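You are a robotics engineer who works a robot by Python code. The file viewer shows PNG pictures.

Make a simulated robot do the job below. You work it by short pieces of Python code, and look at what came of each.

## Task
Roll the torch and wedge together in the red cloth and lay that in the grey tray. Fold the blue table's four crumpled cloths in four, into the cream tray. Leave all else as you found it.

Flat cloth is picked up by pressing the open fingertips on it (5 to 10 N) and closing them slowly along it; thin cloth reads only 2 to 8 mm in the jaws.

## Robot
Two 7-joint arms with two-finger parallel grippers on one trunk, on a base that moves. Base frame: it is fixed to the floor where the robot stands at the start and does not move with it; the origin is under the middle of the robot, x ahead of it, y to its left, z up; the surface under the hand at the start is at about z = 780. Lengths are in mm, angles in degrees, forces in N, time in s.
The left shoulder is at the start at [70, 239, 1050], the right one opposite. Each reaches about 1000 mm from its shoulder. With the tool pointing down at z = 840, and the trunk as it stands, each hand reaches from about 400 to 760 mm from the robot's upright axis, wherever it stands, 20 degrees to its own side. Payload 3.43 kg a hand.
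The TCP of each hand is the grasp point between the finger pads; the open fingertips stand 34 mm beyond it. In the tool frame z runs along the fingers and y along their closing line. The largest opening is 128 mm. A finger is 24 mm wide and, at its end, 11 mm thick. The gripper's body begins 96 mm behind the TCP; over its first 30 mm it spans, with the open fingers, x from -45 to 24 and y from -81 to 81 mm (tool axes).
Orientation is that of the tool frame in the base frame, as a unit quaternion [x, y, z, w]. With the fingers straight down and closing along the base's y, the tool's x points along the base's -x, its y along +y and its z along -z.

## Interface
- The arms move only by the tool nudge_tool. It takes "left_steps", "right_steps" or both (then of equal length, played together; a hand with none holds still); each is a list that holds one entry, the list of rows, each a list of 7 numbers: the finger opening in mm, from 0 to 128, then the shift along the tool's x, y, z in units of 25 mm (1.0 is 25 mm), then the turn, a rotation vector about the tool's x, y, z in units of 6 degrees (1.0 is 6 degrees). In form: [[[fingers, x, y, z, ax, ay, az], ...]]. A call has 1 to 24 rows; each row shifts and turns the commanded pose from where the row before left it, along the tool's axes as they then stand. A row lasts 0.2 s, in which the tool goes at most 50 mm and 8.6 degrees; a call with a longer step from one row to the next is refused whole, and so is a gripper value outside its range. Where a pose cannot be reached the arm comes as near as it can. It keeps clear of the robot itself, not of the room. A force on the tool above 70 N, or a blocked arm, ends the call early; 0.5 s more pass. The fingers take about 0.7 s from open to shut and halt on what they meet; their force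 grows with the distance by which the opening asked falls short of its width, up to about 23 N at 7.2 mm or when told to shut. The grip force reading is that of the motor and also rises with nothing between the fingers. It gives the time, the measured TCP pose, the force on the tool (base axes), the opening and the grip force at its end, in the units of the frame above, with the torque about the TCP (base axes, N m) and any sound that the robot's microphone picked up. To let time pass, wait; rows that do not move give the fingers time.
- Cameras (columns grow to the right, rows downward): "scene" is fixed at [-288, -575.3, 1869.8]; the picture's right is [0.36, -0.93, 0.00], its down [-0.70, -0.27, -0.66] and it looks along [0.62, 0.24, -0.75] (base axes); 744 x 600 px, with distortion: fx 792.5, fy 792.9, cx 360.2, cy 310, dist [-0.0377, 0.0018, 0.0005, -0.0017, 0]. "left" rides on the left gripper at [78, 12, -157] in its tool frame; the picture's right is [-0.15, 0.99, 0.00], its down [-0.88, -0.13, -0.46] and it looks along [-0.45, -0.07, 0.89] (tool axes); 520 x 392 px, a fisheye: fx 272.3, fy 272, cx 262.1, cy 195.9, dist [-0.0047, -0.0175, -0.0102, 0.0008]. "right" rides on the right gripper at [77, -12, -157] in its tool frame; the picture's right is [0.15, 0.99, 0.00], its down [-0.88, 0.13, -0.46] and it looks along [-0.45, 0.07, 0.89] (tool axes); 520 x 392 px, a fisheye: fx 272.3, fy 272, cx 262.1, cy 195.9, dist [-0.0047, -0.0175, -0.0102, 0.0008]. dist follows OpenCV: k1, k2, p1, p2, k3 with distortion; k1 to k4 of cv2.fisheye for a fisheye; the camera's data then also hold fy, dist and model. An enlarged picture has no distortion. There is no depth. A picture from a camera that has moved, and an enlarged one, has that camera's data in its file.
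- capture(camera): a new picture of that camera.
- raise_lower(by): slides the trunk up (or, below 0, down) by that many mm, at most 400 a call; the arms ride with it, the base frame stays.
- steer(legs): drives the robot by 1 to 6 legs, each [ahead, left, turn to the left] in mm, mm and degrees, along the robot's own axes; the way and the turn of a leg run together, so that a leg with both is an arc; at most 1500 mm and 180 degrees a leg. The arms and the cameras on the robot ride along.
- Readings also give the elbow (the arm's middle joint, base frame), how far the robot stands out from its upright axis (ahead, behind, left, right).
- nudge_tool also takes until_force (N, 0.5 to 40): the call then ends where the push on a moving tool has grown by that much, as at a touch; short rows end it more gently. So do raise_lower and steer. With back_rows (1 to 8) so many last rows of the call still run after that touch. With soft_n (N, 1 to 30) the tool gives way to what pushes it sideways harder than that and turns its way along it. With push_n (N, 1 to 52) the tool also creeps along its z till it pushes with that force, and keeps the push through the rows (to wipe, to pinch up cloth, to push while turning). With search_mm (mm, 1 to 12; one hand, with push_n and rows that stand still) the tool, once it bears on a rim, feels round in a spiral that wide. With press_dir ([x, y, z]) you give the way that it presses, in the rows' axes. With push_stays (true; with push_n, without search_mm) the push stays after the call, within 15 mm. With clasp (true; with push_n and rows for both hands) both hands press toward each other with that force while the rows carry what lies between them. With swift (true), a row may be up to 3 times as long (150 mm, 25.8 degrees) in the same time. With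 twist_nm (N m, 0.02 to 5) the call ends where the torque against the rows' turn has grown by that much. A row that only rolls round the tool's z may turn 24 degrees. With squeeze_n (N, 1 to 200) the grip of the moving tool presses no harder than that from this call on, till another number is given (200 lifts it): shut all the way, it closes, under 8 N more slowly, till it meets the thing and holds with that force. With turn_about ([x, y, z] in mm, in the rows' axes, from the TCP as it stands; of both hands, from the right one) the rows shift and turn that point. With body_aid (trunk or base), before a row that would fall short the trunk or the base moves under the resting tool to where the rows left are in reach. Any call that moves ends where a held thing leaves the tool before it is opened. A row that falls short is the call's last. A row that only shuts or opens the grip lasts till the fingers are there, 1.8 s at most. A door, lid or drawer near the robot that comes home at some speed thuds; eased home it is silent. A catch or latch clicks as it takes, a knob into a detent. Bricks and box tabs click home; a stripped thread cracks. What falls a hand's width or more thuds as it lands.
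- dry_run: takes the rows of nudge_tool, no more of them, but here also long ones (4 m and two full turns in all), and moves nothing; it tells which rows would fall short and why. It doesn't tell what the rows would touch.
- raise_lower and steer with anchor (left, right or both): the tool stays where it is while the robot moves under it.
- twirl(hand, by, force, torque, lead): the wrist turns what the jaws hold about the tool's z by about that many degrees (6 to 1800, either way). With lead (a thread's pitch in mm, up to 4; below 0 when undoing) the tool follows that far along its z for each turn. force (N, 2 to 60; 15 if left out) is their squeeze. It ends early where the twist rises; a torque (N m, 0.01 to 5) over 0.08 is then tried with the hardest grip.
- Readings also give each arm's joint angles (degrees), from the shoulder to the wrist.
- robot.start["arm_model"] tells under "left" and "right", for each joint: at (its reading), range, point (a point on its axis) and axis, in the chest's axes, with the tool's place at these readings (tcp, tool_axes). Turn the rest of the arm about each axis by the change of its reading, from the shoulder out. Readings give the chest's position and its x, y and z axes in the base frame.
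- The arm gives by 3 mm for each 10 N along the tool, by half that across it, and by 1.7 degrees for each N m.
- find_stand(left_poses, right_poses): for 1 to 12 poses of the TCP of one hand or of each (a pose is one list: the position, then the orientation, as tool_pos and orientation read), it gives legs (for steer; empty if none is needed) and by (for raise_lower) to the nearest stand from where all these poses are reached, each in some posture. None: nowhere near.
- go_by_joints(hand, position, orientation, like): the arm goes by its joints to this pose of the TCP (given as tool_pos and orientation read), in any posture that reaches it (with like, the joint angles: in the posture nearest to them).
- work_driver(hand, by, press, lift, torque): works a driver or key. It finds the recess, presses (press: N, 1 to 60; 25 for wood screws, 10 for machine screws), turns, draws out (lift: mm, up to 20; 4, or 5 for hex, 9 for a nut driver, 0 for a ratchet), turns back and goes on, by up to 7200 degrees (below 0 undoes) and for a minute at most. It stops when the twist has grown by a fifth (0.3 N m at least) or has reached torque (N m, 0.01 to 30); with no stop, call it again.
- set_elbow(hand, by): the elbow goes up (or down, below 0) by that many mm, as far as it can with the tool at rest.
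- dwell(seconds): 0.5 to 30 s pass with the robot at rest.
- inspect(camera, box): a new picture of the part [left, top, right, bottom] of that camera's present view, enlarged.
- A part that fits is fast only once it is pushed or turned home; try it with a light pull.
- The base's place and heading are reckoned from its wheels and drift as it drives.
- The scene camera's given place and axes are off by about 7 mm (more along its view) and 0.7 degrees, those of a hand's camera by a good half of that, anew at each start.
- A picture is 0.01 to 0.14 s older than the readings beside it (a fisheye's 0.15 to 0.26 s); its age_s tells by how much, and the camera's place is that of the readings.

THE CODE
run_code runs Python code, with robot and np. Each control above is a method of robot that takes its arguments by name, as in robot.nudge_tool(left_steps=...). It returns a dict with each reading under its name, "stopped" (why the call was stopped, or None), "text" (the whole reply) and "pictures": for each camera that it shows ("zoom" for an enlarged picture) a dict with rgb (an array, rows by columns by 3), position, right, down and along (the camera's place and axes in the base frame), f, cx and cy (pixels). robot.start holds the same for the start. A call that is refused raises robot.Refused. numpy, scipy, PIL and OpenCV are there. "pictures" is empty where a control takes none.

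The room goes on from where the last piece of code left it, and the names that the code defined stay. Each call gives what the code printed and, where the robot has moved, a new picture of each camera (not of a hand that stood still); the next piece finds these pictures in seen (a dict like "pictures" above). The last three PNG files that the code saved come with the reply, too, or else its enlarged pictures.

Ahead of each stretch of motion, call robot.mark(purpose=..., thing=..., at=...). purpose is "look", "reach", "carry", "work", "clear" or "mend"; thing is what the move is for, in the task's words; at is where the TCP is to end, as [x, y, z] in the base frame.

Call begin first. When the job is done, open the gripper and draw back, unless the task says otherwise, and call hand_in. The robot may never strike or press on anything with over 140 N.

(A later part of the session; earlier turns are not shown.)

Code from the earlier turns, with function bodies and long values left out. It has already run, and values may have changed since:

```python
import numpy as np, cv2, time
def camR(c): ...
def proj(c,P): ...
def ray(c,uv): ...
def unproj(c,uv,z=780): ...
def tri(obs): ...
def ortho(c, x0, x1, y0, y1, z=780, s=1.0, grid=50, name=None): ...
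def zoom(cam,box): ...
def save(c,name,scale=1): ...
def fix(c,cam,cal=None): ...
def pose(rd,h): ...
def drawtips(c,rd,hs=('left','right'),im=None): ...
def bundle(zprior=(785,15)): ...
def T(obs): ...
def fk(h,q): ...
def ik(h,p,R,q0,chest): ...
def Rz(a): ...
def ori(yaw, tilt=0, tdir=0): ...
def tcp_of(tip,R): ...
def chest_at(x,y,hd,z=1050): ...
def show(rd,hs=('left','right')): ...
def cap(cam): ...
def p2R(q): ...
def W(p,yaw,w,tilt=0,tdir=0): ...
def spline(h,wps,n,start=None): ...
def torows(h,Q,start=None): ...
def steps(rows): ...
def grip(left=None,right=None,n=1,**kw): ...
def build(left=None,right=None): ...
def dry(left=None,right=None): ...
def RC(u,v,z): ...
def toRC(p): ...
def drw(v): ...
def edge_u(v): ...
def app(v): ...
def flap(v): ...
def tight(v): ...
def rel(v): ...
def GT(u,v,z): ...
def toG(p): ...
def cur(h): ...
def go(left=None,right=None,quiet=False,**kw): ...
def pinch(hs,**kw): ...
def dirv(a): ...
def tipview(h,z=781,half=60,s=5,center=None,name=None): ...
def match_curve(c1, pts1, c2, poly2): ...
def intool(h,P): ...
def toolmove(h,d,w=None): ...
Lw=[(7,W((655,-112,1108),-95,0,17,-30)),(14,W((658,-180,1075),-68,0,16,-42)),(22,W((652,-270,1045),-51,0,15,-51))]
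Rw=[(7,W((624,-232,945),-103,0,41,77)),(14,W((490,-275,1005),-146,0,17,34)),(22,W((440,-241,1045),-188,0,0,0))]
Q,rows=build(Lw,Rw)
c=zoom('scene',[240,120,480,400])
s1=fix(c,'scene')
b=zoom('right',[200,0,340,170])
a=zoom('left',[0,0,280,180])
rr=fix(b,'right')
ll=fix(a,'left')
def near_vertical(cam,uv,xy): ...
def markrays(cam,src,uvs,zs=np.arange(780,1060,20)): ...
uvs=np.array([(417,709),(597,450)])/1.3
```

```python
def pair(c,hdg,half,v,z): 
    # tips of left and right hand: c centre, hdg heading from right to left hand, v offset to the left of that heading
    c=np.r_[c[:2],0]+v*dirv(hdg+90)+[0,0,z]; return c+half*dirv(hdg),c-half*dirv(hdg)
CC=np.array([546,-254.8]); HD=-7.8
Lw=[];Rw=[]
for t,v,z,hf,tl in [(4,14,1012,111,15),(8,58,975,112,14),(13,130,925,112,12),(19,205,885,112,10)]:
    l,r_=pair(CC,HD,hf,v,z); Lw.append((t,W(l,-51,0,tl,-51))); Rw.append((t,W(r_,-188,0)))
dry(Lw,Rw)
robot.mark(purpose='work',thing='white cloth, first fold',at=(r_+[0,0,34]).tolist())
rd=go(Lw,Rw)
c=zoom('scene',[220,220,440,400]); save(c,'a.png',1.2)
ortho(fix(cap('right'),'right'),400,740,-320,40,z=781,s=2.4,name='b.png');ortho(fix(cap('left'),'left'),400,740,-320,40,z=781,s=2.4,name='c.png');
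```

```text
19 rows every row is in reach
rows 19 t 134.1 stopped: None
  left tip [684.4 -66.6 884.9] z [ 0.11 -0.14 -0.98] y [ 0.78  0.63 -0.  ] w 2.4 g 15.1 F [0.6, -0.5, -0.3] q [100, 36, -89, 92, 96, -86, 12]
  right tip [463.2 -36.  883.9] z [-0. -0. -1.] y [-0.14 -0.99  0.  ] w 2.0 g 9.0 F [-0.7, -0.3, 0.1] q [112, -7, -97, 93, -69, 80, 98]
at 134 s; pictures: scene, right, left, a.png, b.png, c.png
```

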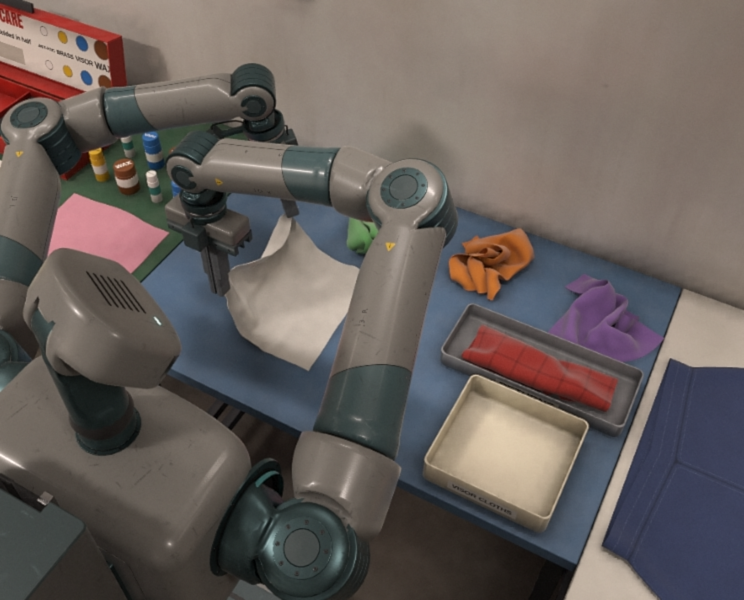

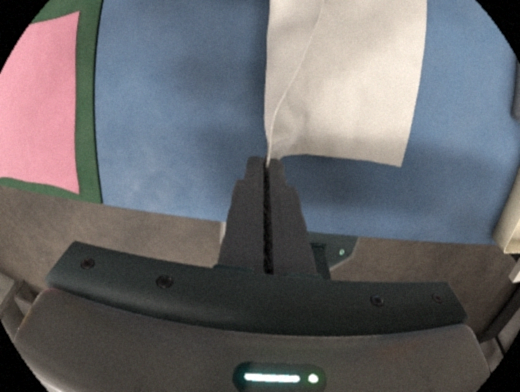

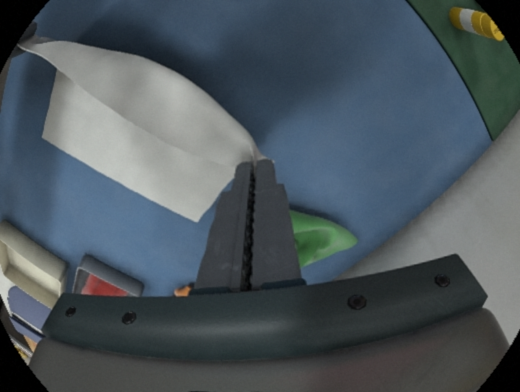

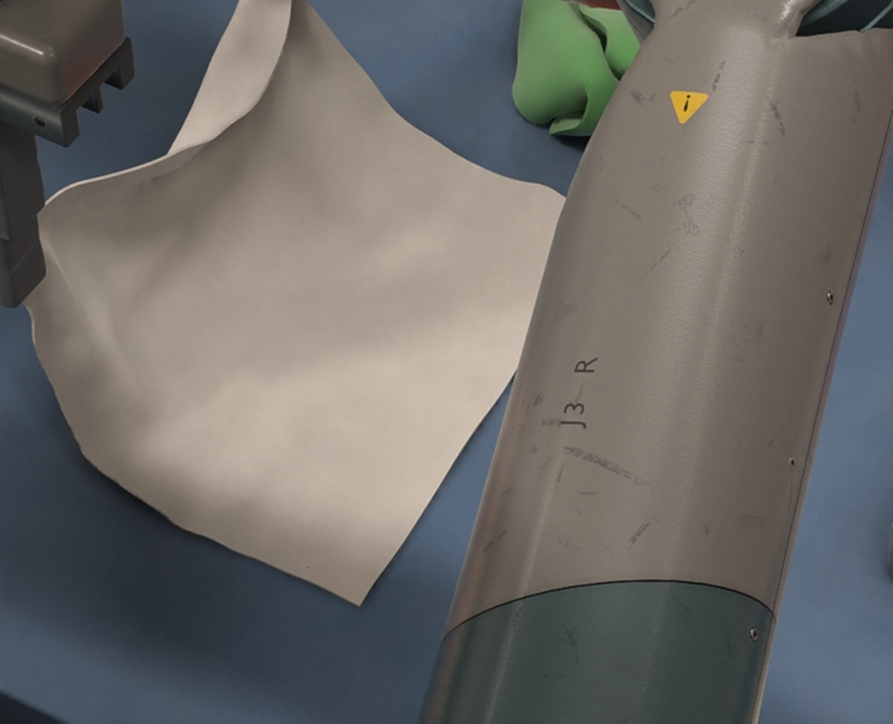

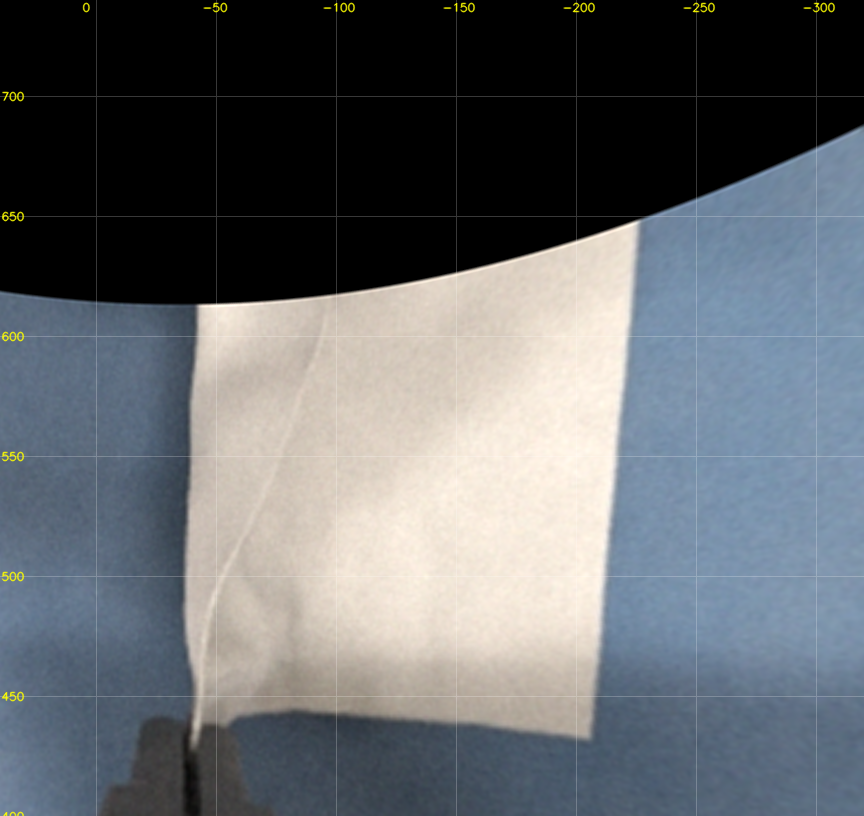

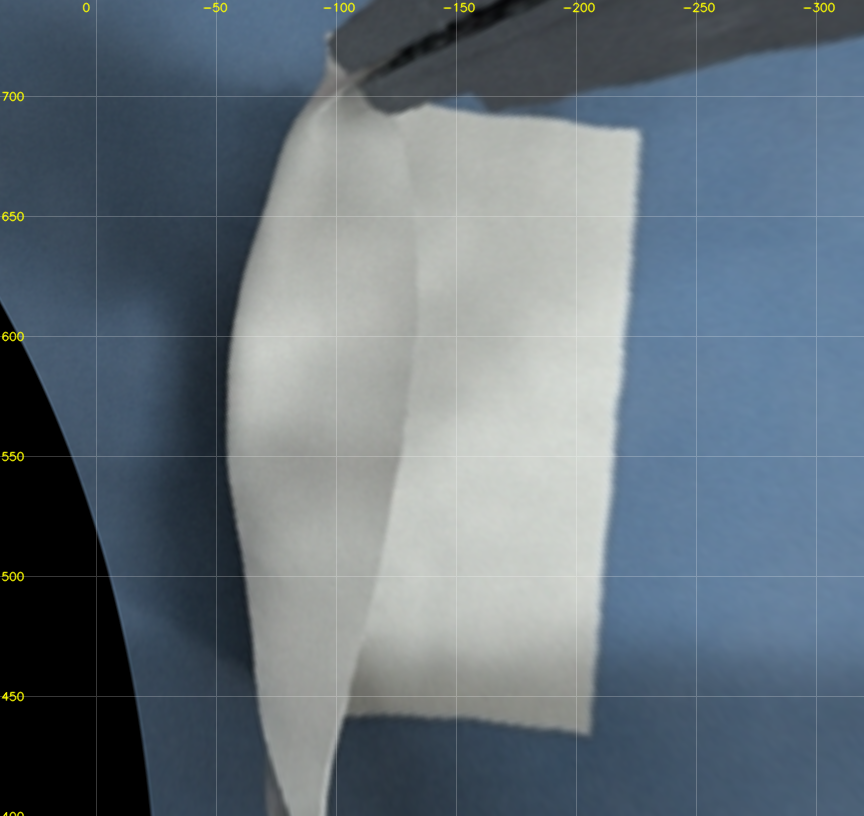

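```python
CC=np.array([558.0,-216]); HD=-4.5
Lw=[];Rw=[]
for t,v,z,hf,tl,tr in [(5,112,886,117,12,5),(10,62,846,120,15,16),(15,26,808,121,17,26)]:
    l,r_=pair(CC,HD,hf,v,z); Lw.append((t,W(l,-49,0,tl,-49))); Rw.append((t,W(r_,-184.5,0,tr,85.5)))
dry(Lw,Rw)
rd=go(Lw,Rw)
c=zoom('scene',[220,220,440,400]); save(c,'a.png',1.2)
b=zoom('right',[120,0,380,220]); a=zoom('left',[60,20,340,240]); save(b,'b.png',1.6); save(a,'c.png',1.6)
```

```text
15 rows every row is in reach
rows 15 t 138.1 stopped: None
  left tip [ 680.3 -200.3  807.6] z [ 0.19 -0.22 -0.96] y [0.76 0.65 0.  ] w 2.4 g 16.0 F [-0.1, -0.3, 0.1] q [94, 25, -93, 92, 86, -73, 26]
  right tip [ 439.5 -181.9  808.1] z [ 0.03  0.43 -0.9 ] y [-0.07 -0.9  -0.43] w 2.0 g 9.2 F [0.9, -0.1, 0.9] q [98, 29, -100, 126, -89, 56, 94]
at 138 s; pictures: scene, right, left, a.png, b.png, c.png
```

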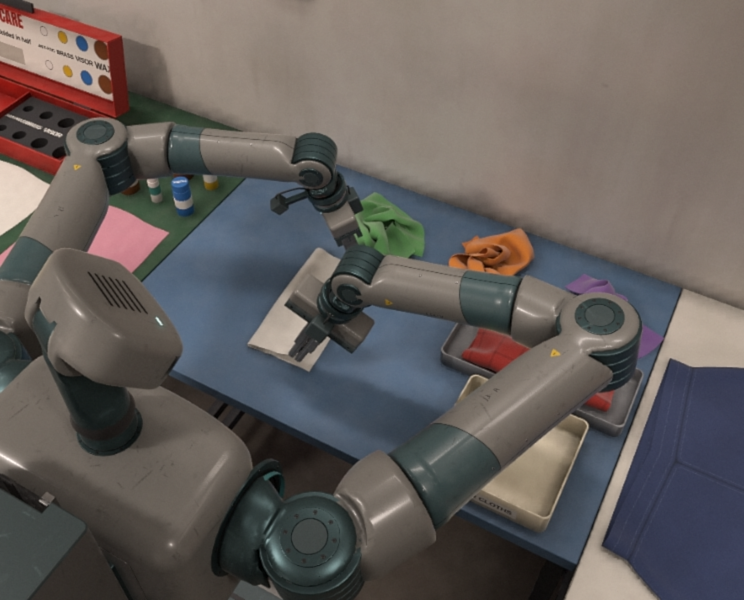

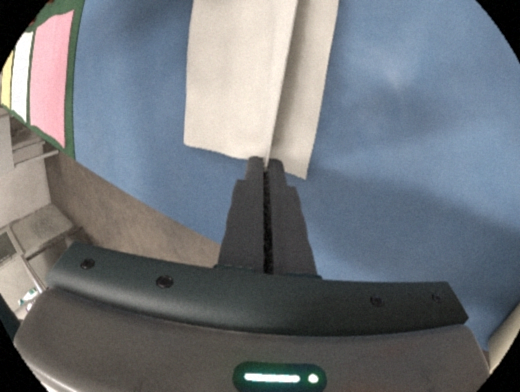

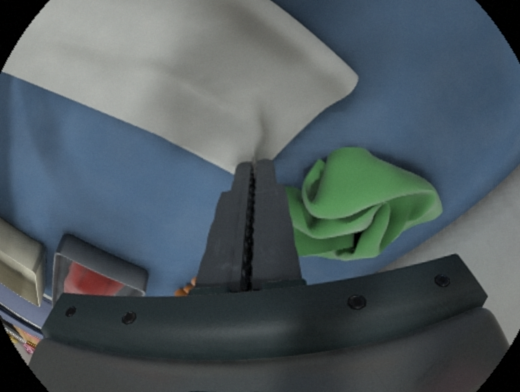

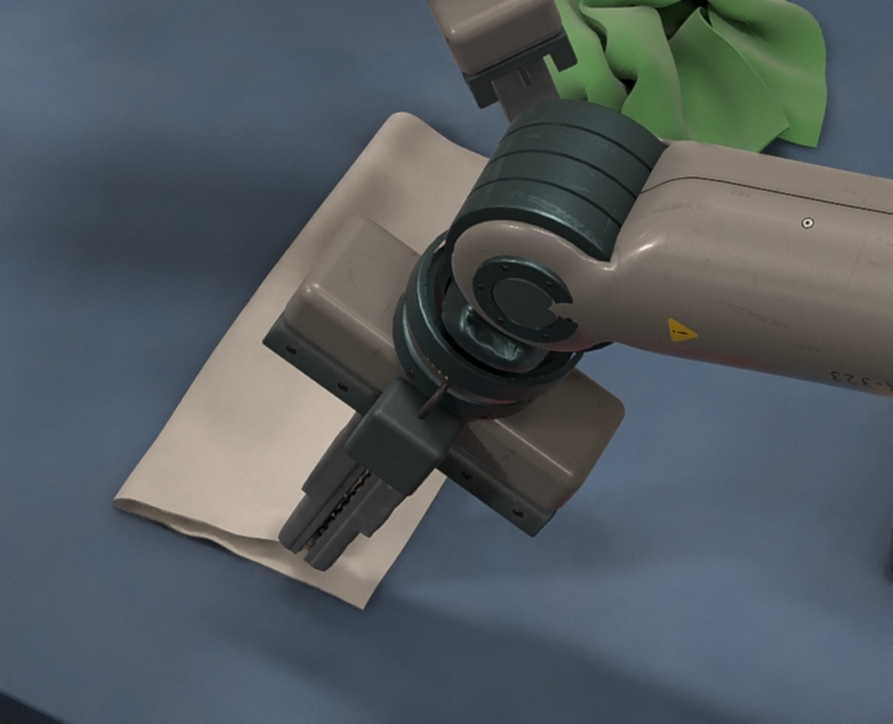

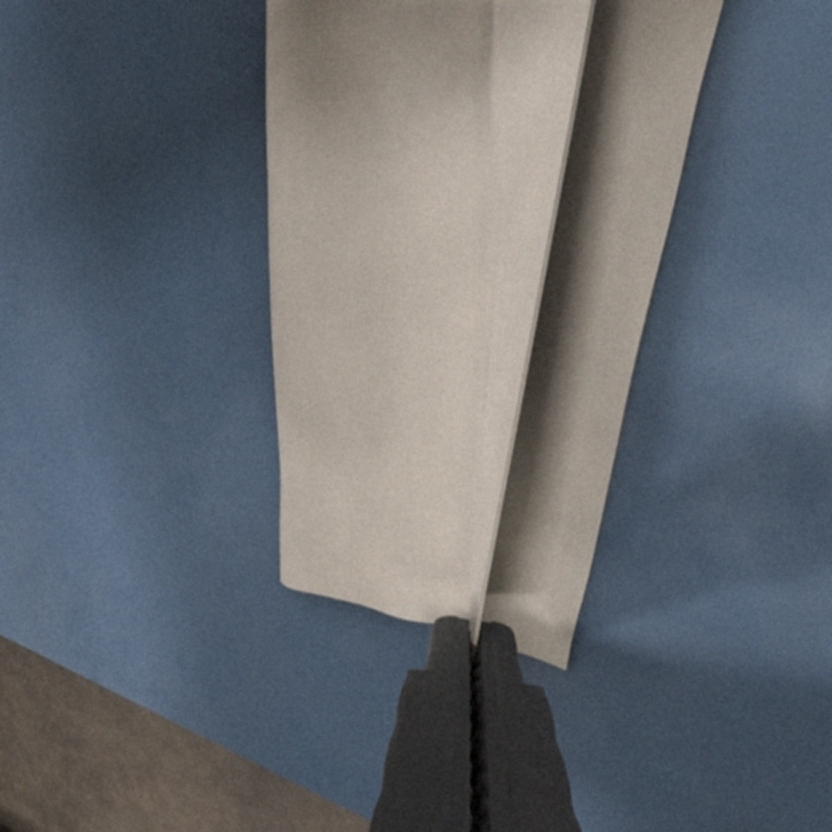

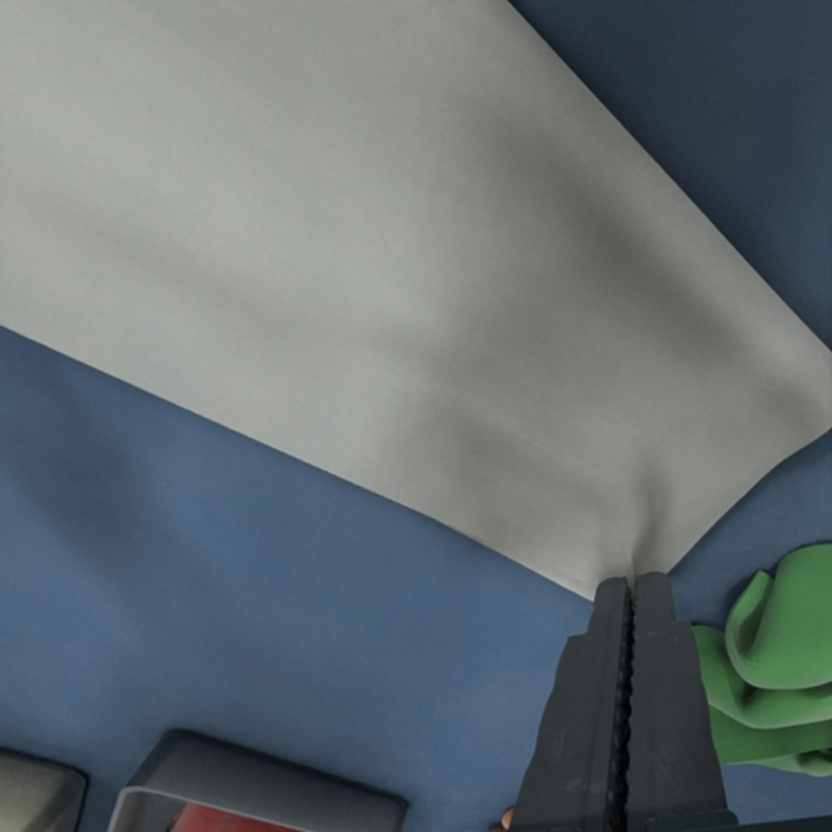

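```python
rr=fix(b,'right'); ll=fix(a,'left'); s1=fix(c,'scene'); k=1/1.6
print('lower edge',unproj(rr,np.array([(567,668),(620,430),(675,200),(722,5)])*k,781).round(1))
print('fold',unproj(rr,np.array([(281,582),(274,380),(267,150),(266,5)])*k,786).round(1), unproj(ll,np.array([(510,2),(830,350)])*k,786).round(1))
print('scene',unproj(s1,np.array([(364,609),(115,502),(400,113)])/1.2,783).round(1))
print('top edge',unproj(rr,np.array([(480,620),(530,340),(590,10)])*k,817).round(1))
```

```text
lower edge [[ 431.2 -207.8  781. ]
 [ 507.3 -212.8  781. ]
 [ 560.8 -217.2  781. ]
 [ 595.9 -220.2  781. ]]
fold [[441.7 -87.2 786. ]
 [514.3 -89.4 786. ]
 [577.2 -91.6 786. ]
 [609.1 -94.  786. ]] [[ 583.3  -91.3  786. ]
 [ 688.7 -101.7  786. ]]
scene [[ 430.2 -207.8  783. ]
 [ 443.1  -84.1  783. ]
 [ 709.1 -103.8  783. ]]
top edge [[ 453.9 -188.8  817. ]
 [ 525.6 -195.7  817. ]
 [ 582.5 -201.4  817. ]]
at 138 s; pictures: none, as the robot has not moved
```

```python
Lw=[(4,W((680.5,-219.5,789),-49,0,18,-49)),(5,W((680.5,-219.5,789),-49,8,18,-49)),(7,W((680.5,-220,790),-49,26,18,-49)),(11,W((678,-216,825),-55,30,17,-56)),(20,W((566,-112,830),-94.5,40,15,-94.5))]
Rw=[(4,W((436,-197,792),-184.5,0,30,85.5)),(5,W((436,-198,792),-184.5,8,30,85.5)),(7,W((435,-207,796),-184.5,22,28,85.5)),(9,W((434,-224,799),-180,24,25,85.5)),(12,W((445,-238,830),-160,30,22,85.5)),(20,W((548,-210,832),-94.5,40,20,85.5))]
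dry(Lw,Rw)
robot.mark(purpose='work',thing='white cloth, first fold',at=[435,-214,821])
rd=go(Lw,Rw)
c=zoom('scene',[220,220,440,400]); save(c,'a.png',1.2)
b=zoom('right',[60,0,460,260]); a=zoom('left',[60,20,460,280])
save(np.hstack([ortho(fix(b,'right'),400,740,-270,-40,z=783,s=2.4),ortho(fix(a,'left'),400,740,-270,-40,z=783,s=2.4)]),'b.png')
```

```text
24 rows every row is in reach
rows 24 t 143.7 stopped: None
  left tip [ 565.8 -111.5  829. ] z [-0.01 -0.26 -0.97] y [ 1.   -0.07  0.01] w 40.4 g 0.1 F [0.9, -0.8, -1.1] q [93, 40, -88, 111, 97, -78, -17]
  right tip [ 547.3 -209.3  831.9] z [ 0.03  0.35 -0.94] y [ 1.   -0.08  0.  ] w 38.0 g 0.0 F [-1.0, -1.3, 0.3] q [97, 26, -94, 105, -80, 68, -15]
at 144 s; pictures: scene, right, left, a.png, b.png
```

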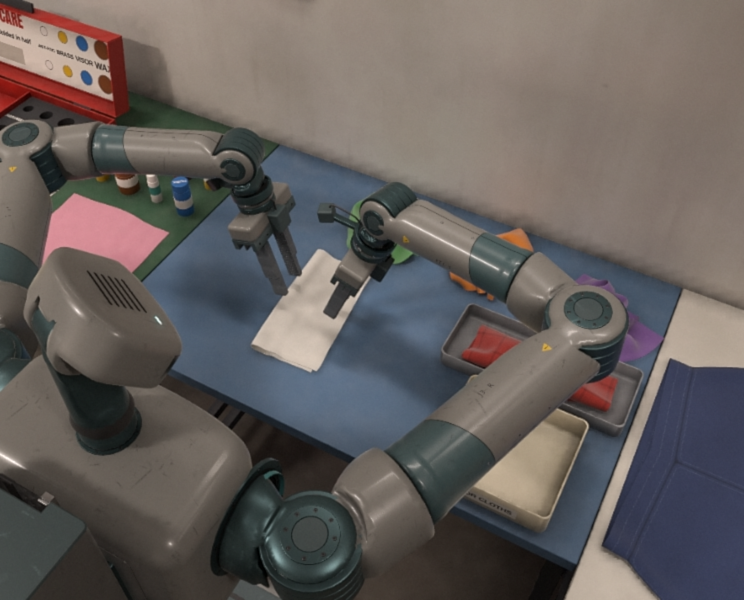

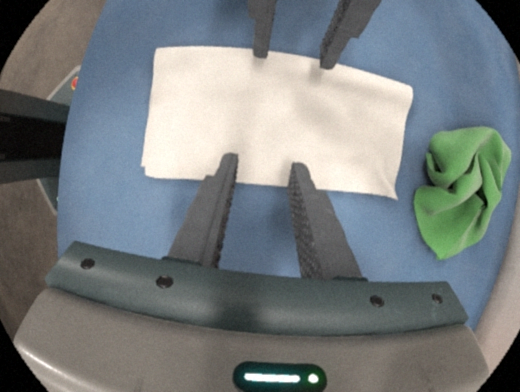

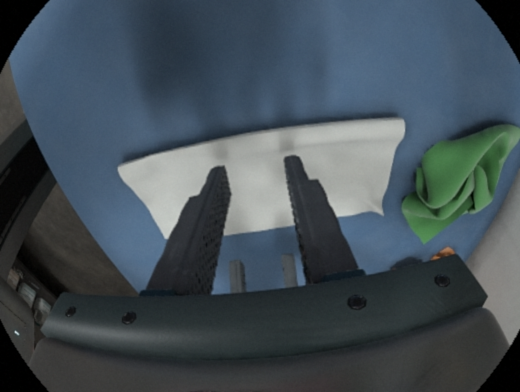

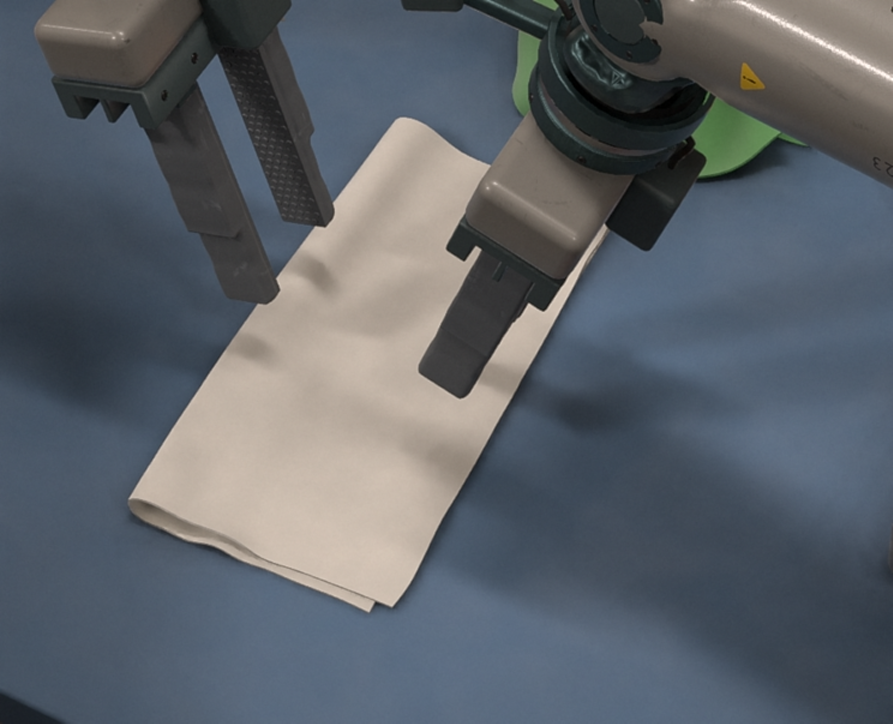

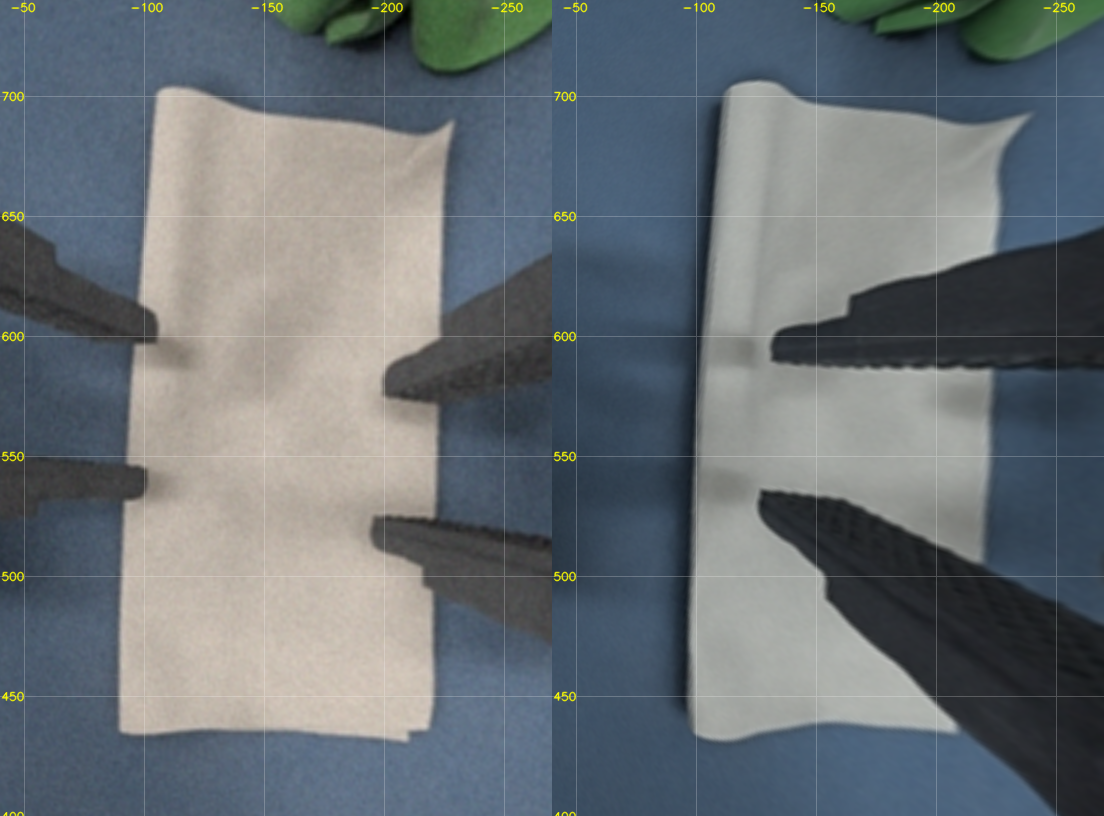

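```python
Lw=[(7,W((565,-118,789),-93.5,40,15,-93.5))]
Rw=[(7,W((560.3,-196,790),-93.5,40,20,86.5))]
dry(Lw,Rw)
robot.mark(purpose='reach',thing='middle of the folded white cloth',at=[560,-208,821])
rd=go(Lw,Rw,quiet=True)
rd=pinch(['left','right'],pre=3,step=4,push=8)
c=zoom('scene',[240,240,380,380]); save(c,'a.png',1.2)
b=zoom('right',[160,60,380,240]); a=zoom('left',[160,60,380,240]); save(b,'b.png',1.5); save(a,'c.png',1.5)
```

```text
7 rows every row is in reach
t 152.4 stopped: None
  left tip [ 564.8 -121.5  784.9] z [-0.02 -0.26 -0.96] y [ 1.   -0.06 -0.  ] w 3.2 g 23.2 F [1.3, -1.3, 8.4] q [89, 39, -89, 110, 93, -76, -16]
  right tip [ 560.5 -193.5  786.6] z [ 0.02  0.34 -0.94] y [ 1.   -0.06 -0.  ] w 3.2 g 23.1 F [-1.6, -0.7, 8.7] q [92, 23, -95, 101, -83, 66, -17]
at 152 s; pictures: scene, right, left, a.png, b.png, c.png
```

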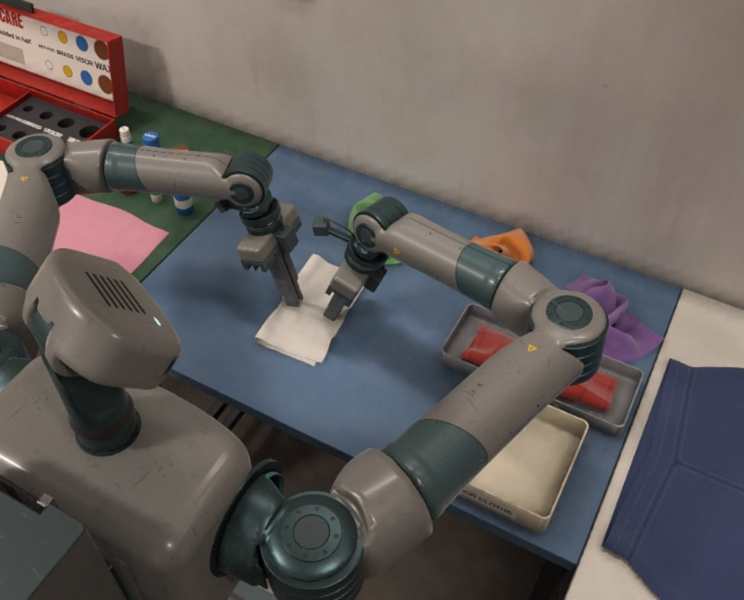

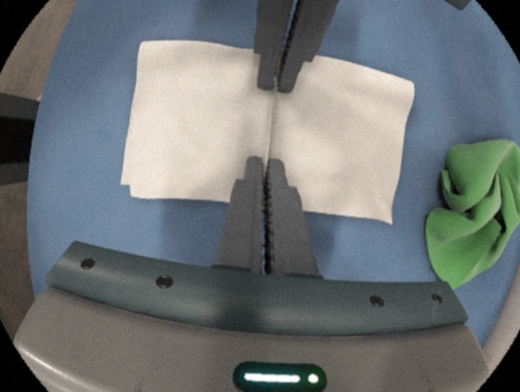

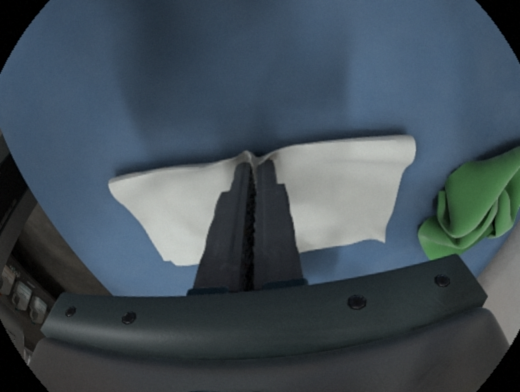

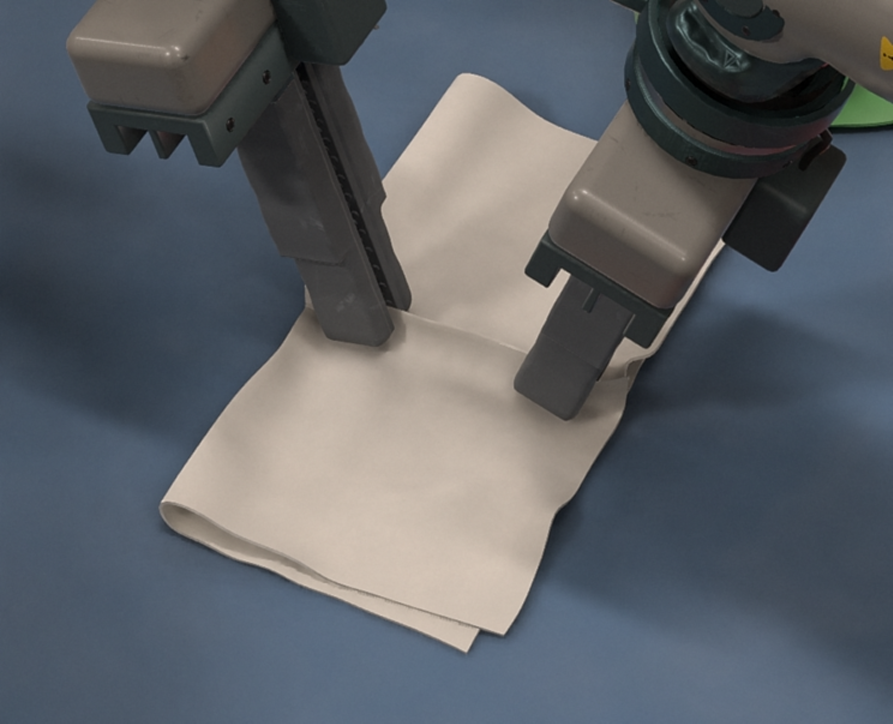

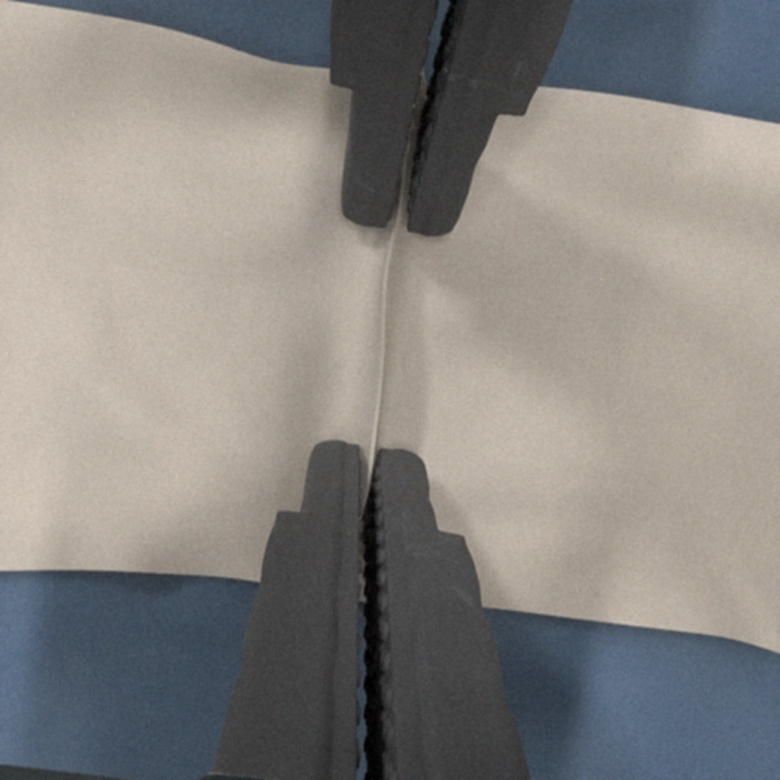

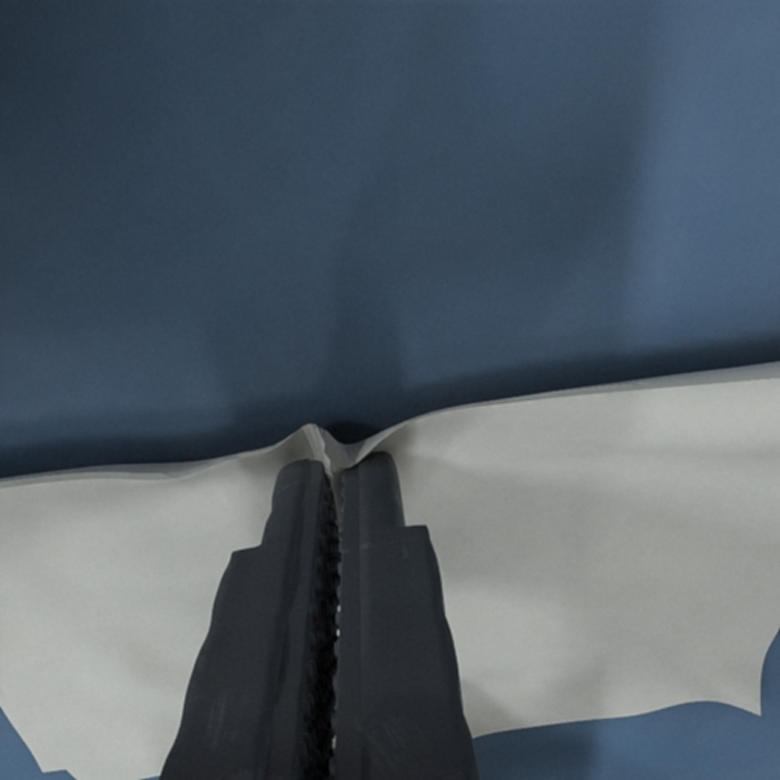

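```python
def both(wps,spread=0):
    # the same shift for both hands; wps: (row, shift, extra dict)
    out=[]
    for h,sg in (('left',1),('right',-1)):
        q0=cur(h); out.append([(t,q0+np.r_[d,0,0,0,0]+np.r_[sg*spread*VV,0,0,0,0]) for t,d in wps])
    return out
VV=dirv(86.5)
robot.mark(purpose='work',thing='white cloth, second fold',at=[560,-205,870])
rd=go(*both([(5,[0,0,48])],spread=2))
c=zoom('scene',[240,240,380,380]); save(c,'a.png',1.2)
```

```text
rows 5 t 154.0 stopped: None
  left tip [ 564.3 -120.6  828.1] z [-0.02 -0.26 -0.96] y [ 1.   -0.06 -0.01] w 3.2 g 22.8 F [0.7, -4.6, -0.8] q [92, 39, -86, 110, 97, -79, -16]
  right tip [ 560.6 -194.1  831.1] z [ 0.02  0.34 -0.94] y [ 1.   -0.06 -0.  ] w 2.4 g 23.2 F [-0.9, 3.7, -0.5] q [96, 24, -92, 102, -79, 69, -17]
at 154 s; pictures: scene, right, left, a.png
```

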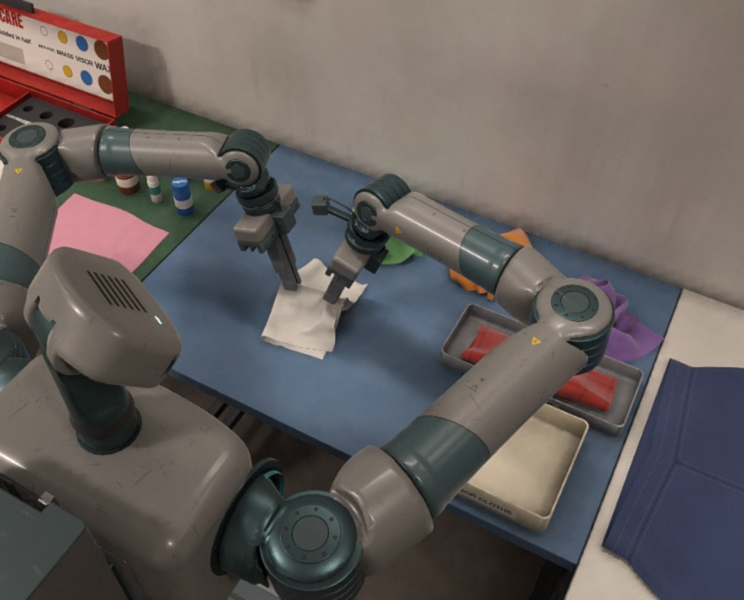

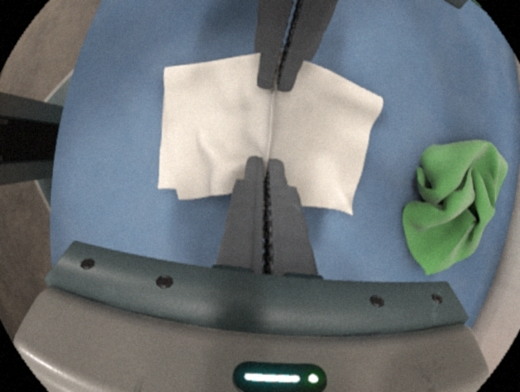

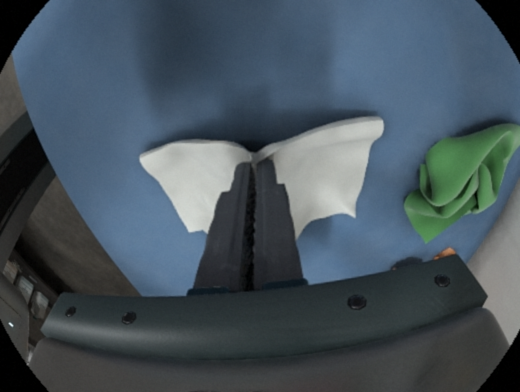

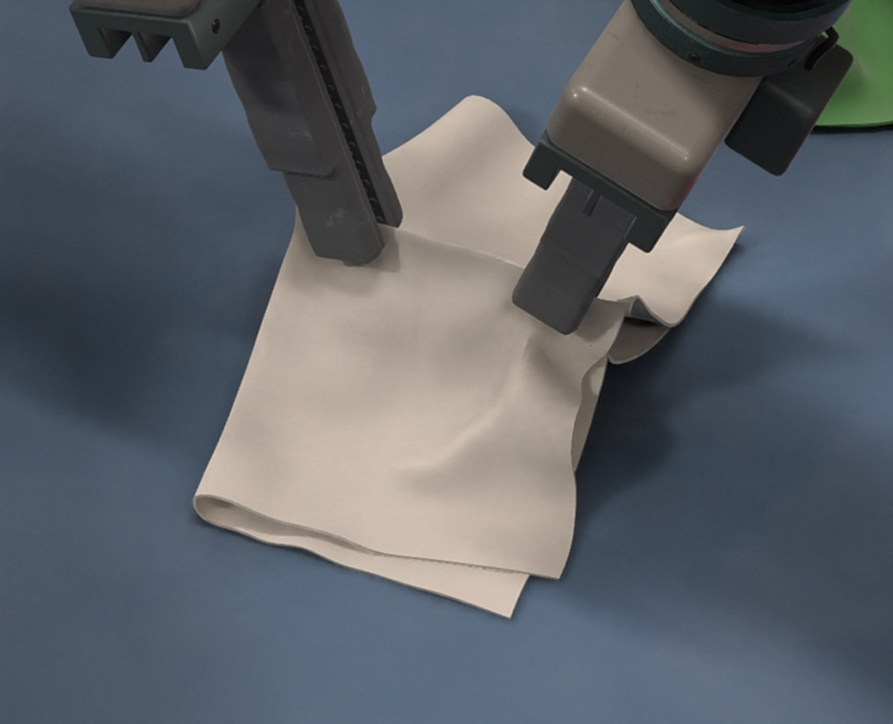

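```python
c=zoom('scene',[305,270,375,340]); save(c,'a.png',1.3)
b=zoom('right',[140,40,400,240]); save(b,'b.png',1.6)
```

```text
at 154 s; pictures: a.png, b.png
```

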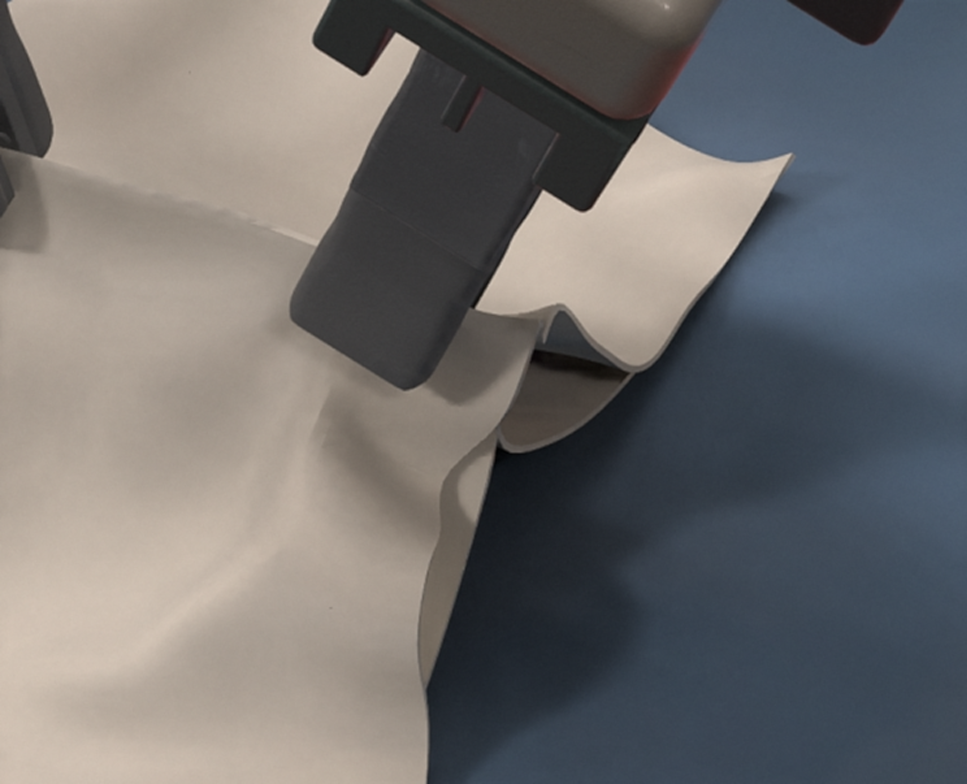

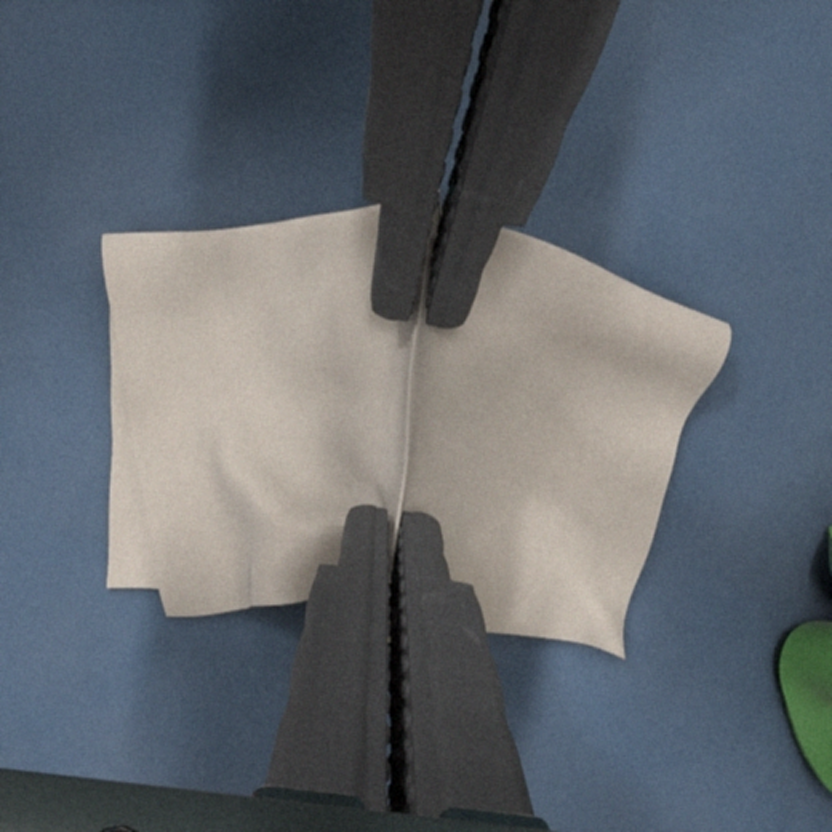

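```python
robot.mark(purpose='mend',thing='lower layer of the white cloth',at=[560,-207,820])
ql=cur('left'); ql[:3]=[564.3,-121,812]
Lw=[(3,cur('left')+[0,-1.5,-3,0,0,0,0]),(9,ql)]
Rw=[(3,W((560.5,-195,828),-93.5,40,20,86.5)),(9,W((560.5,-193,791),-93.5,48,15,86.5))]
dry(Lw,Rw)
rd=go(Lw,Rw)
c=zoom('scene',[280,260,380,360]); save(c,'a.png',1.3)
b=zoom('right',[140,40,400,240]); save(b,'b.png',1.6)
```

```text
9 rows every row is in reach
rows 9 t 156.8 stopped: None
  left tip [ 564.3 -121.   809.5] z [-0.02 -0.26 -0.97] y [ 1.   -0.06 -0.01] w 3.2 g 22.9 F [0.8, -0.3, -1.0] q [90, 39, -87, 110, 96, -78, -16]
  right tip [ 560.6 -193.8  790.3] z [ 0.02  0.25 -0.97] y [ 1.   -0.06  0.  ] w 48.8 g 0.0 F [-0.8, -0.7, 0.6] q [95, 20, -96, 100, -83, 71, -15]
at 157 s; pictures: scene, right, left, a.png, b.png
```

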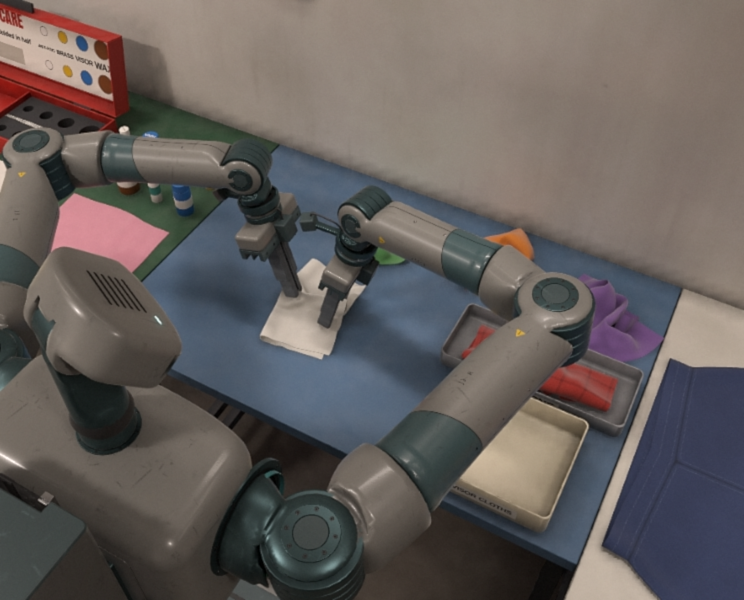

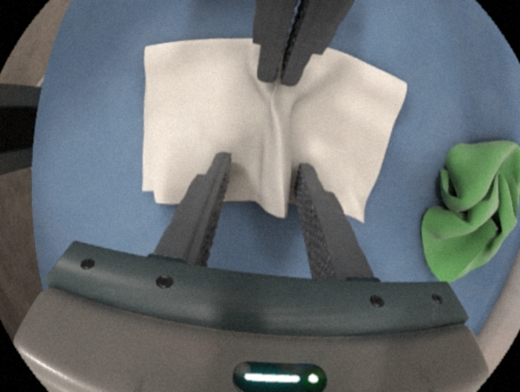

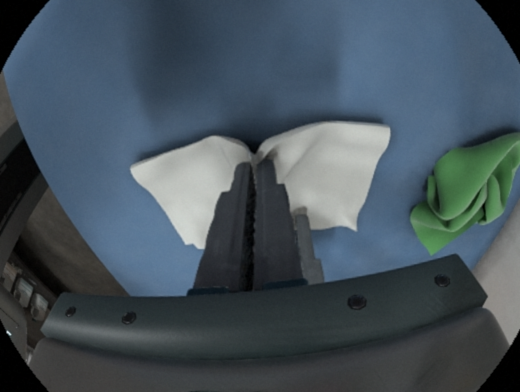

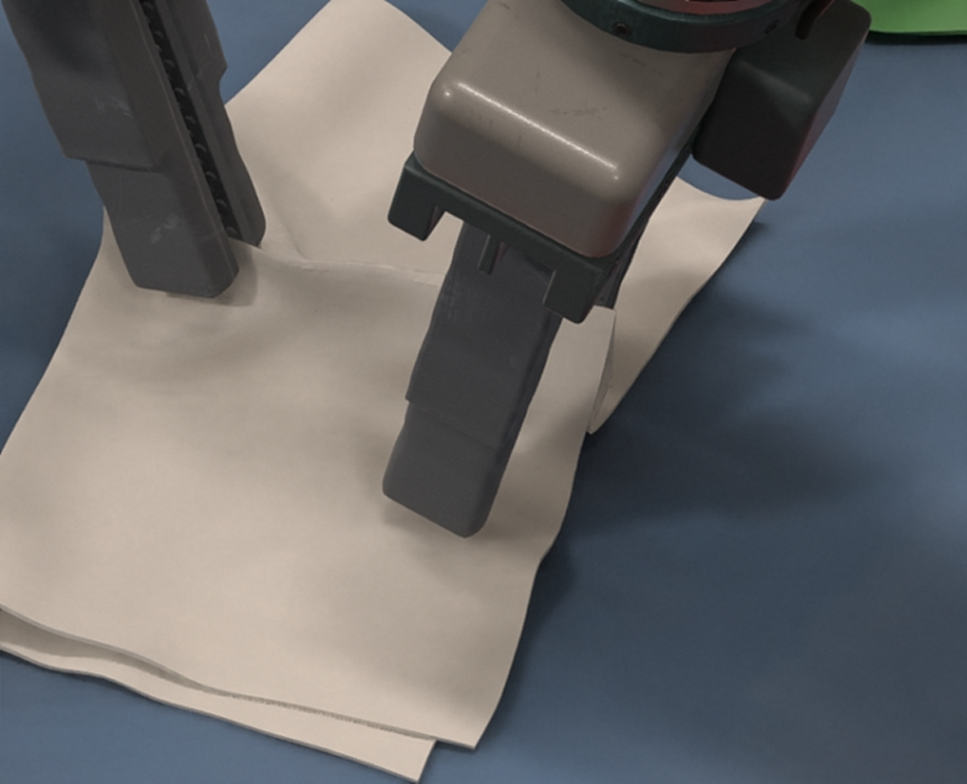

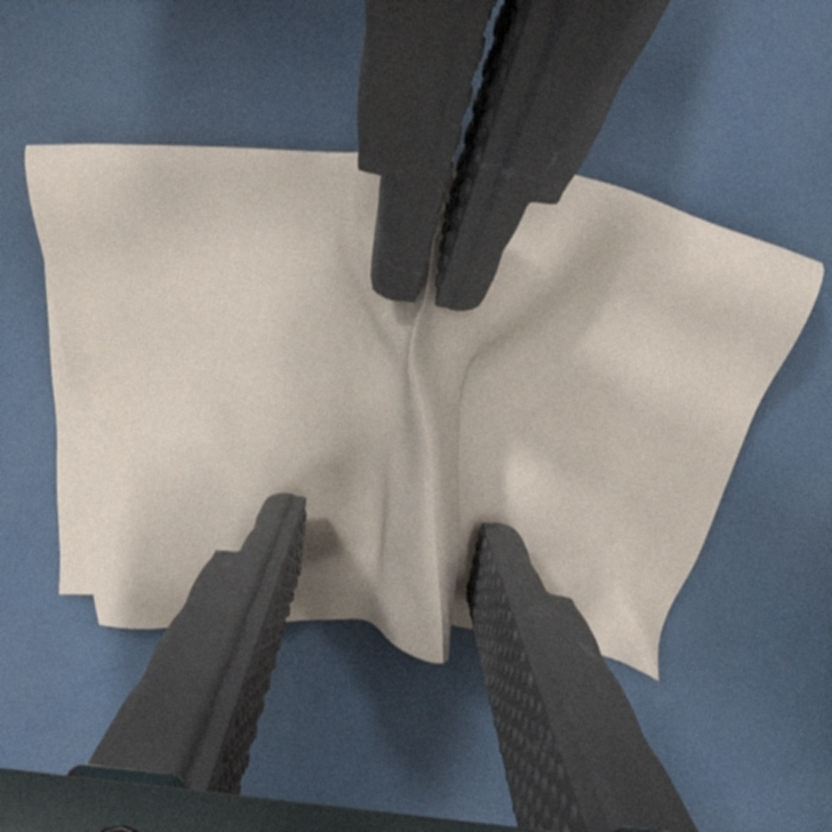

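```python
rd=go(None,[(3,W((566,-193.5,787.5),-93.5,38,15,86.5))],quiet=True)
rd=pinch(['right'],pre=2,step=4,push=7,shift={'right':[-5.5,0.3,0]})
c=zoom('scene',[280,260,380,360]); save(c,'a.png',1.3)
b=zoom('right',[140,40,400,240]); save(b,'b.png',1.6)
```

```text
t 162.2 stopped: None
  right tip [ 560.9 -191.1  785.4] z [ 0.02  0.26 -0.96] y [ 1.   -0.06  0.01] w 4.4 g 23.1 F [0.7, -0.6, 7.1] q [94, 20, -96, 100, -84, 70, -15]
at 162 s; pictures: scene, right, a.png, b.png
```

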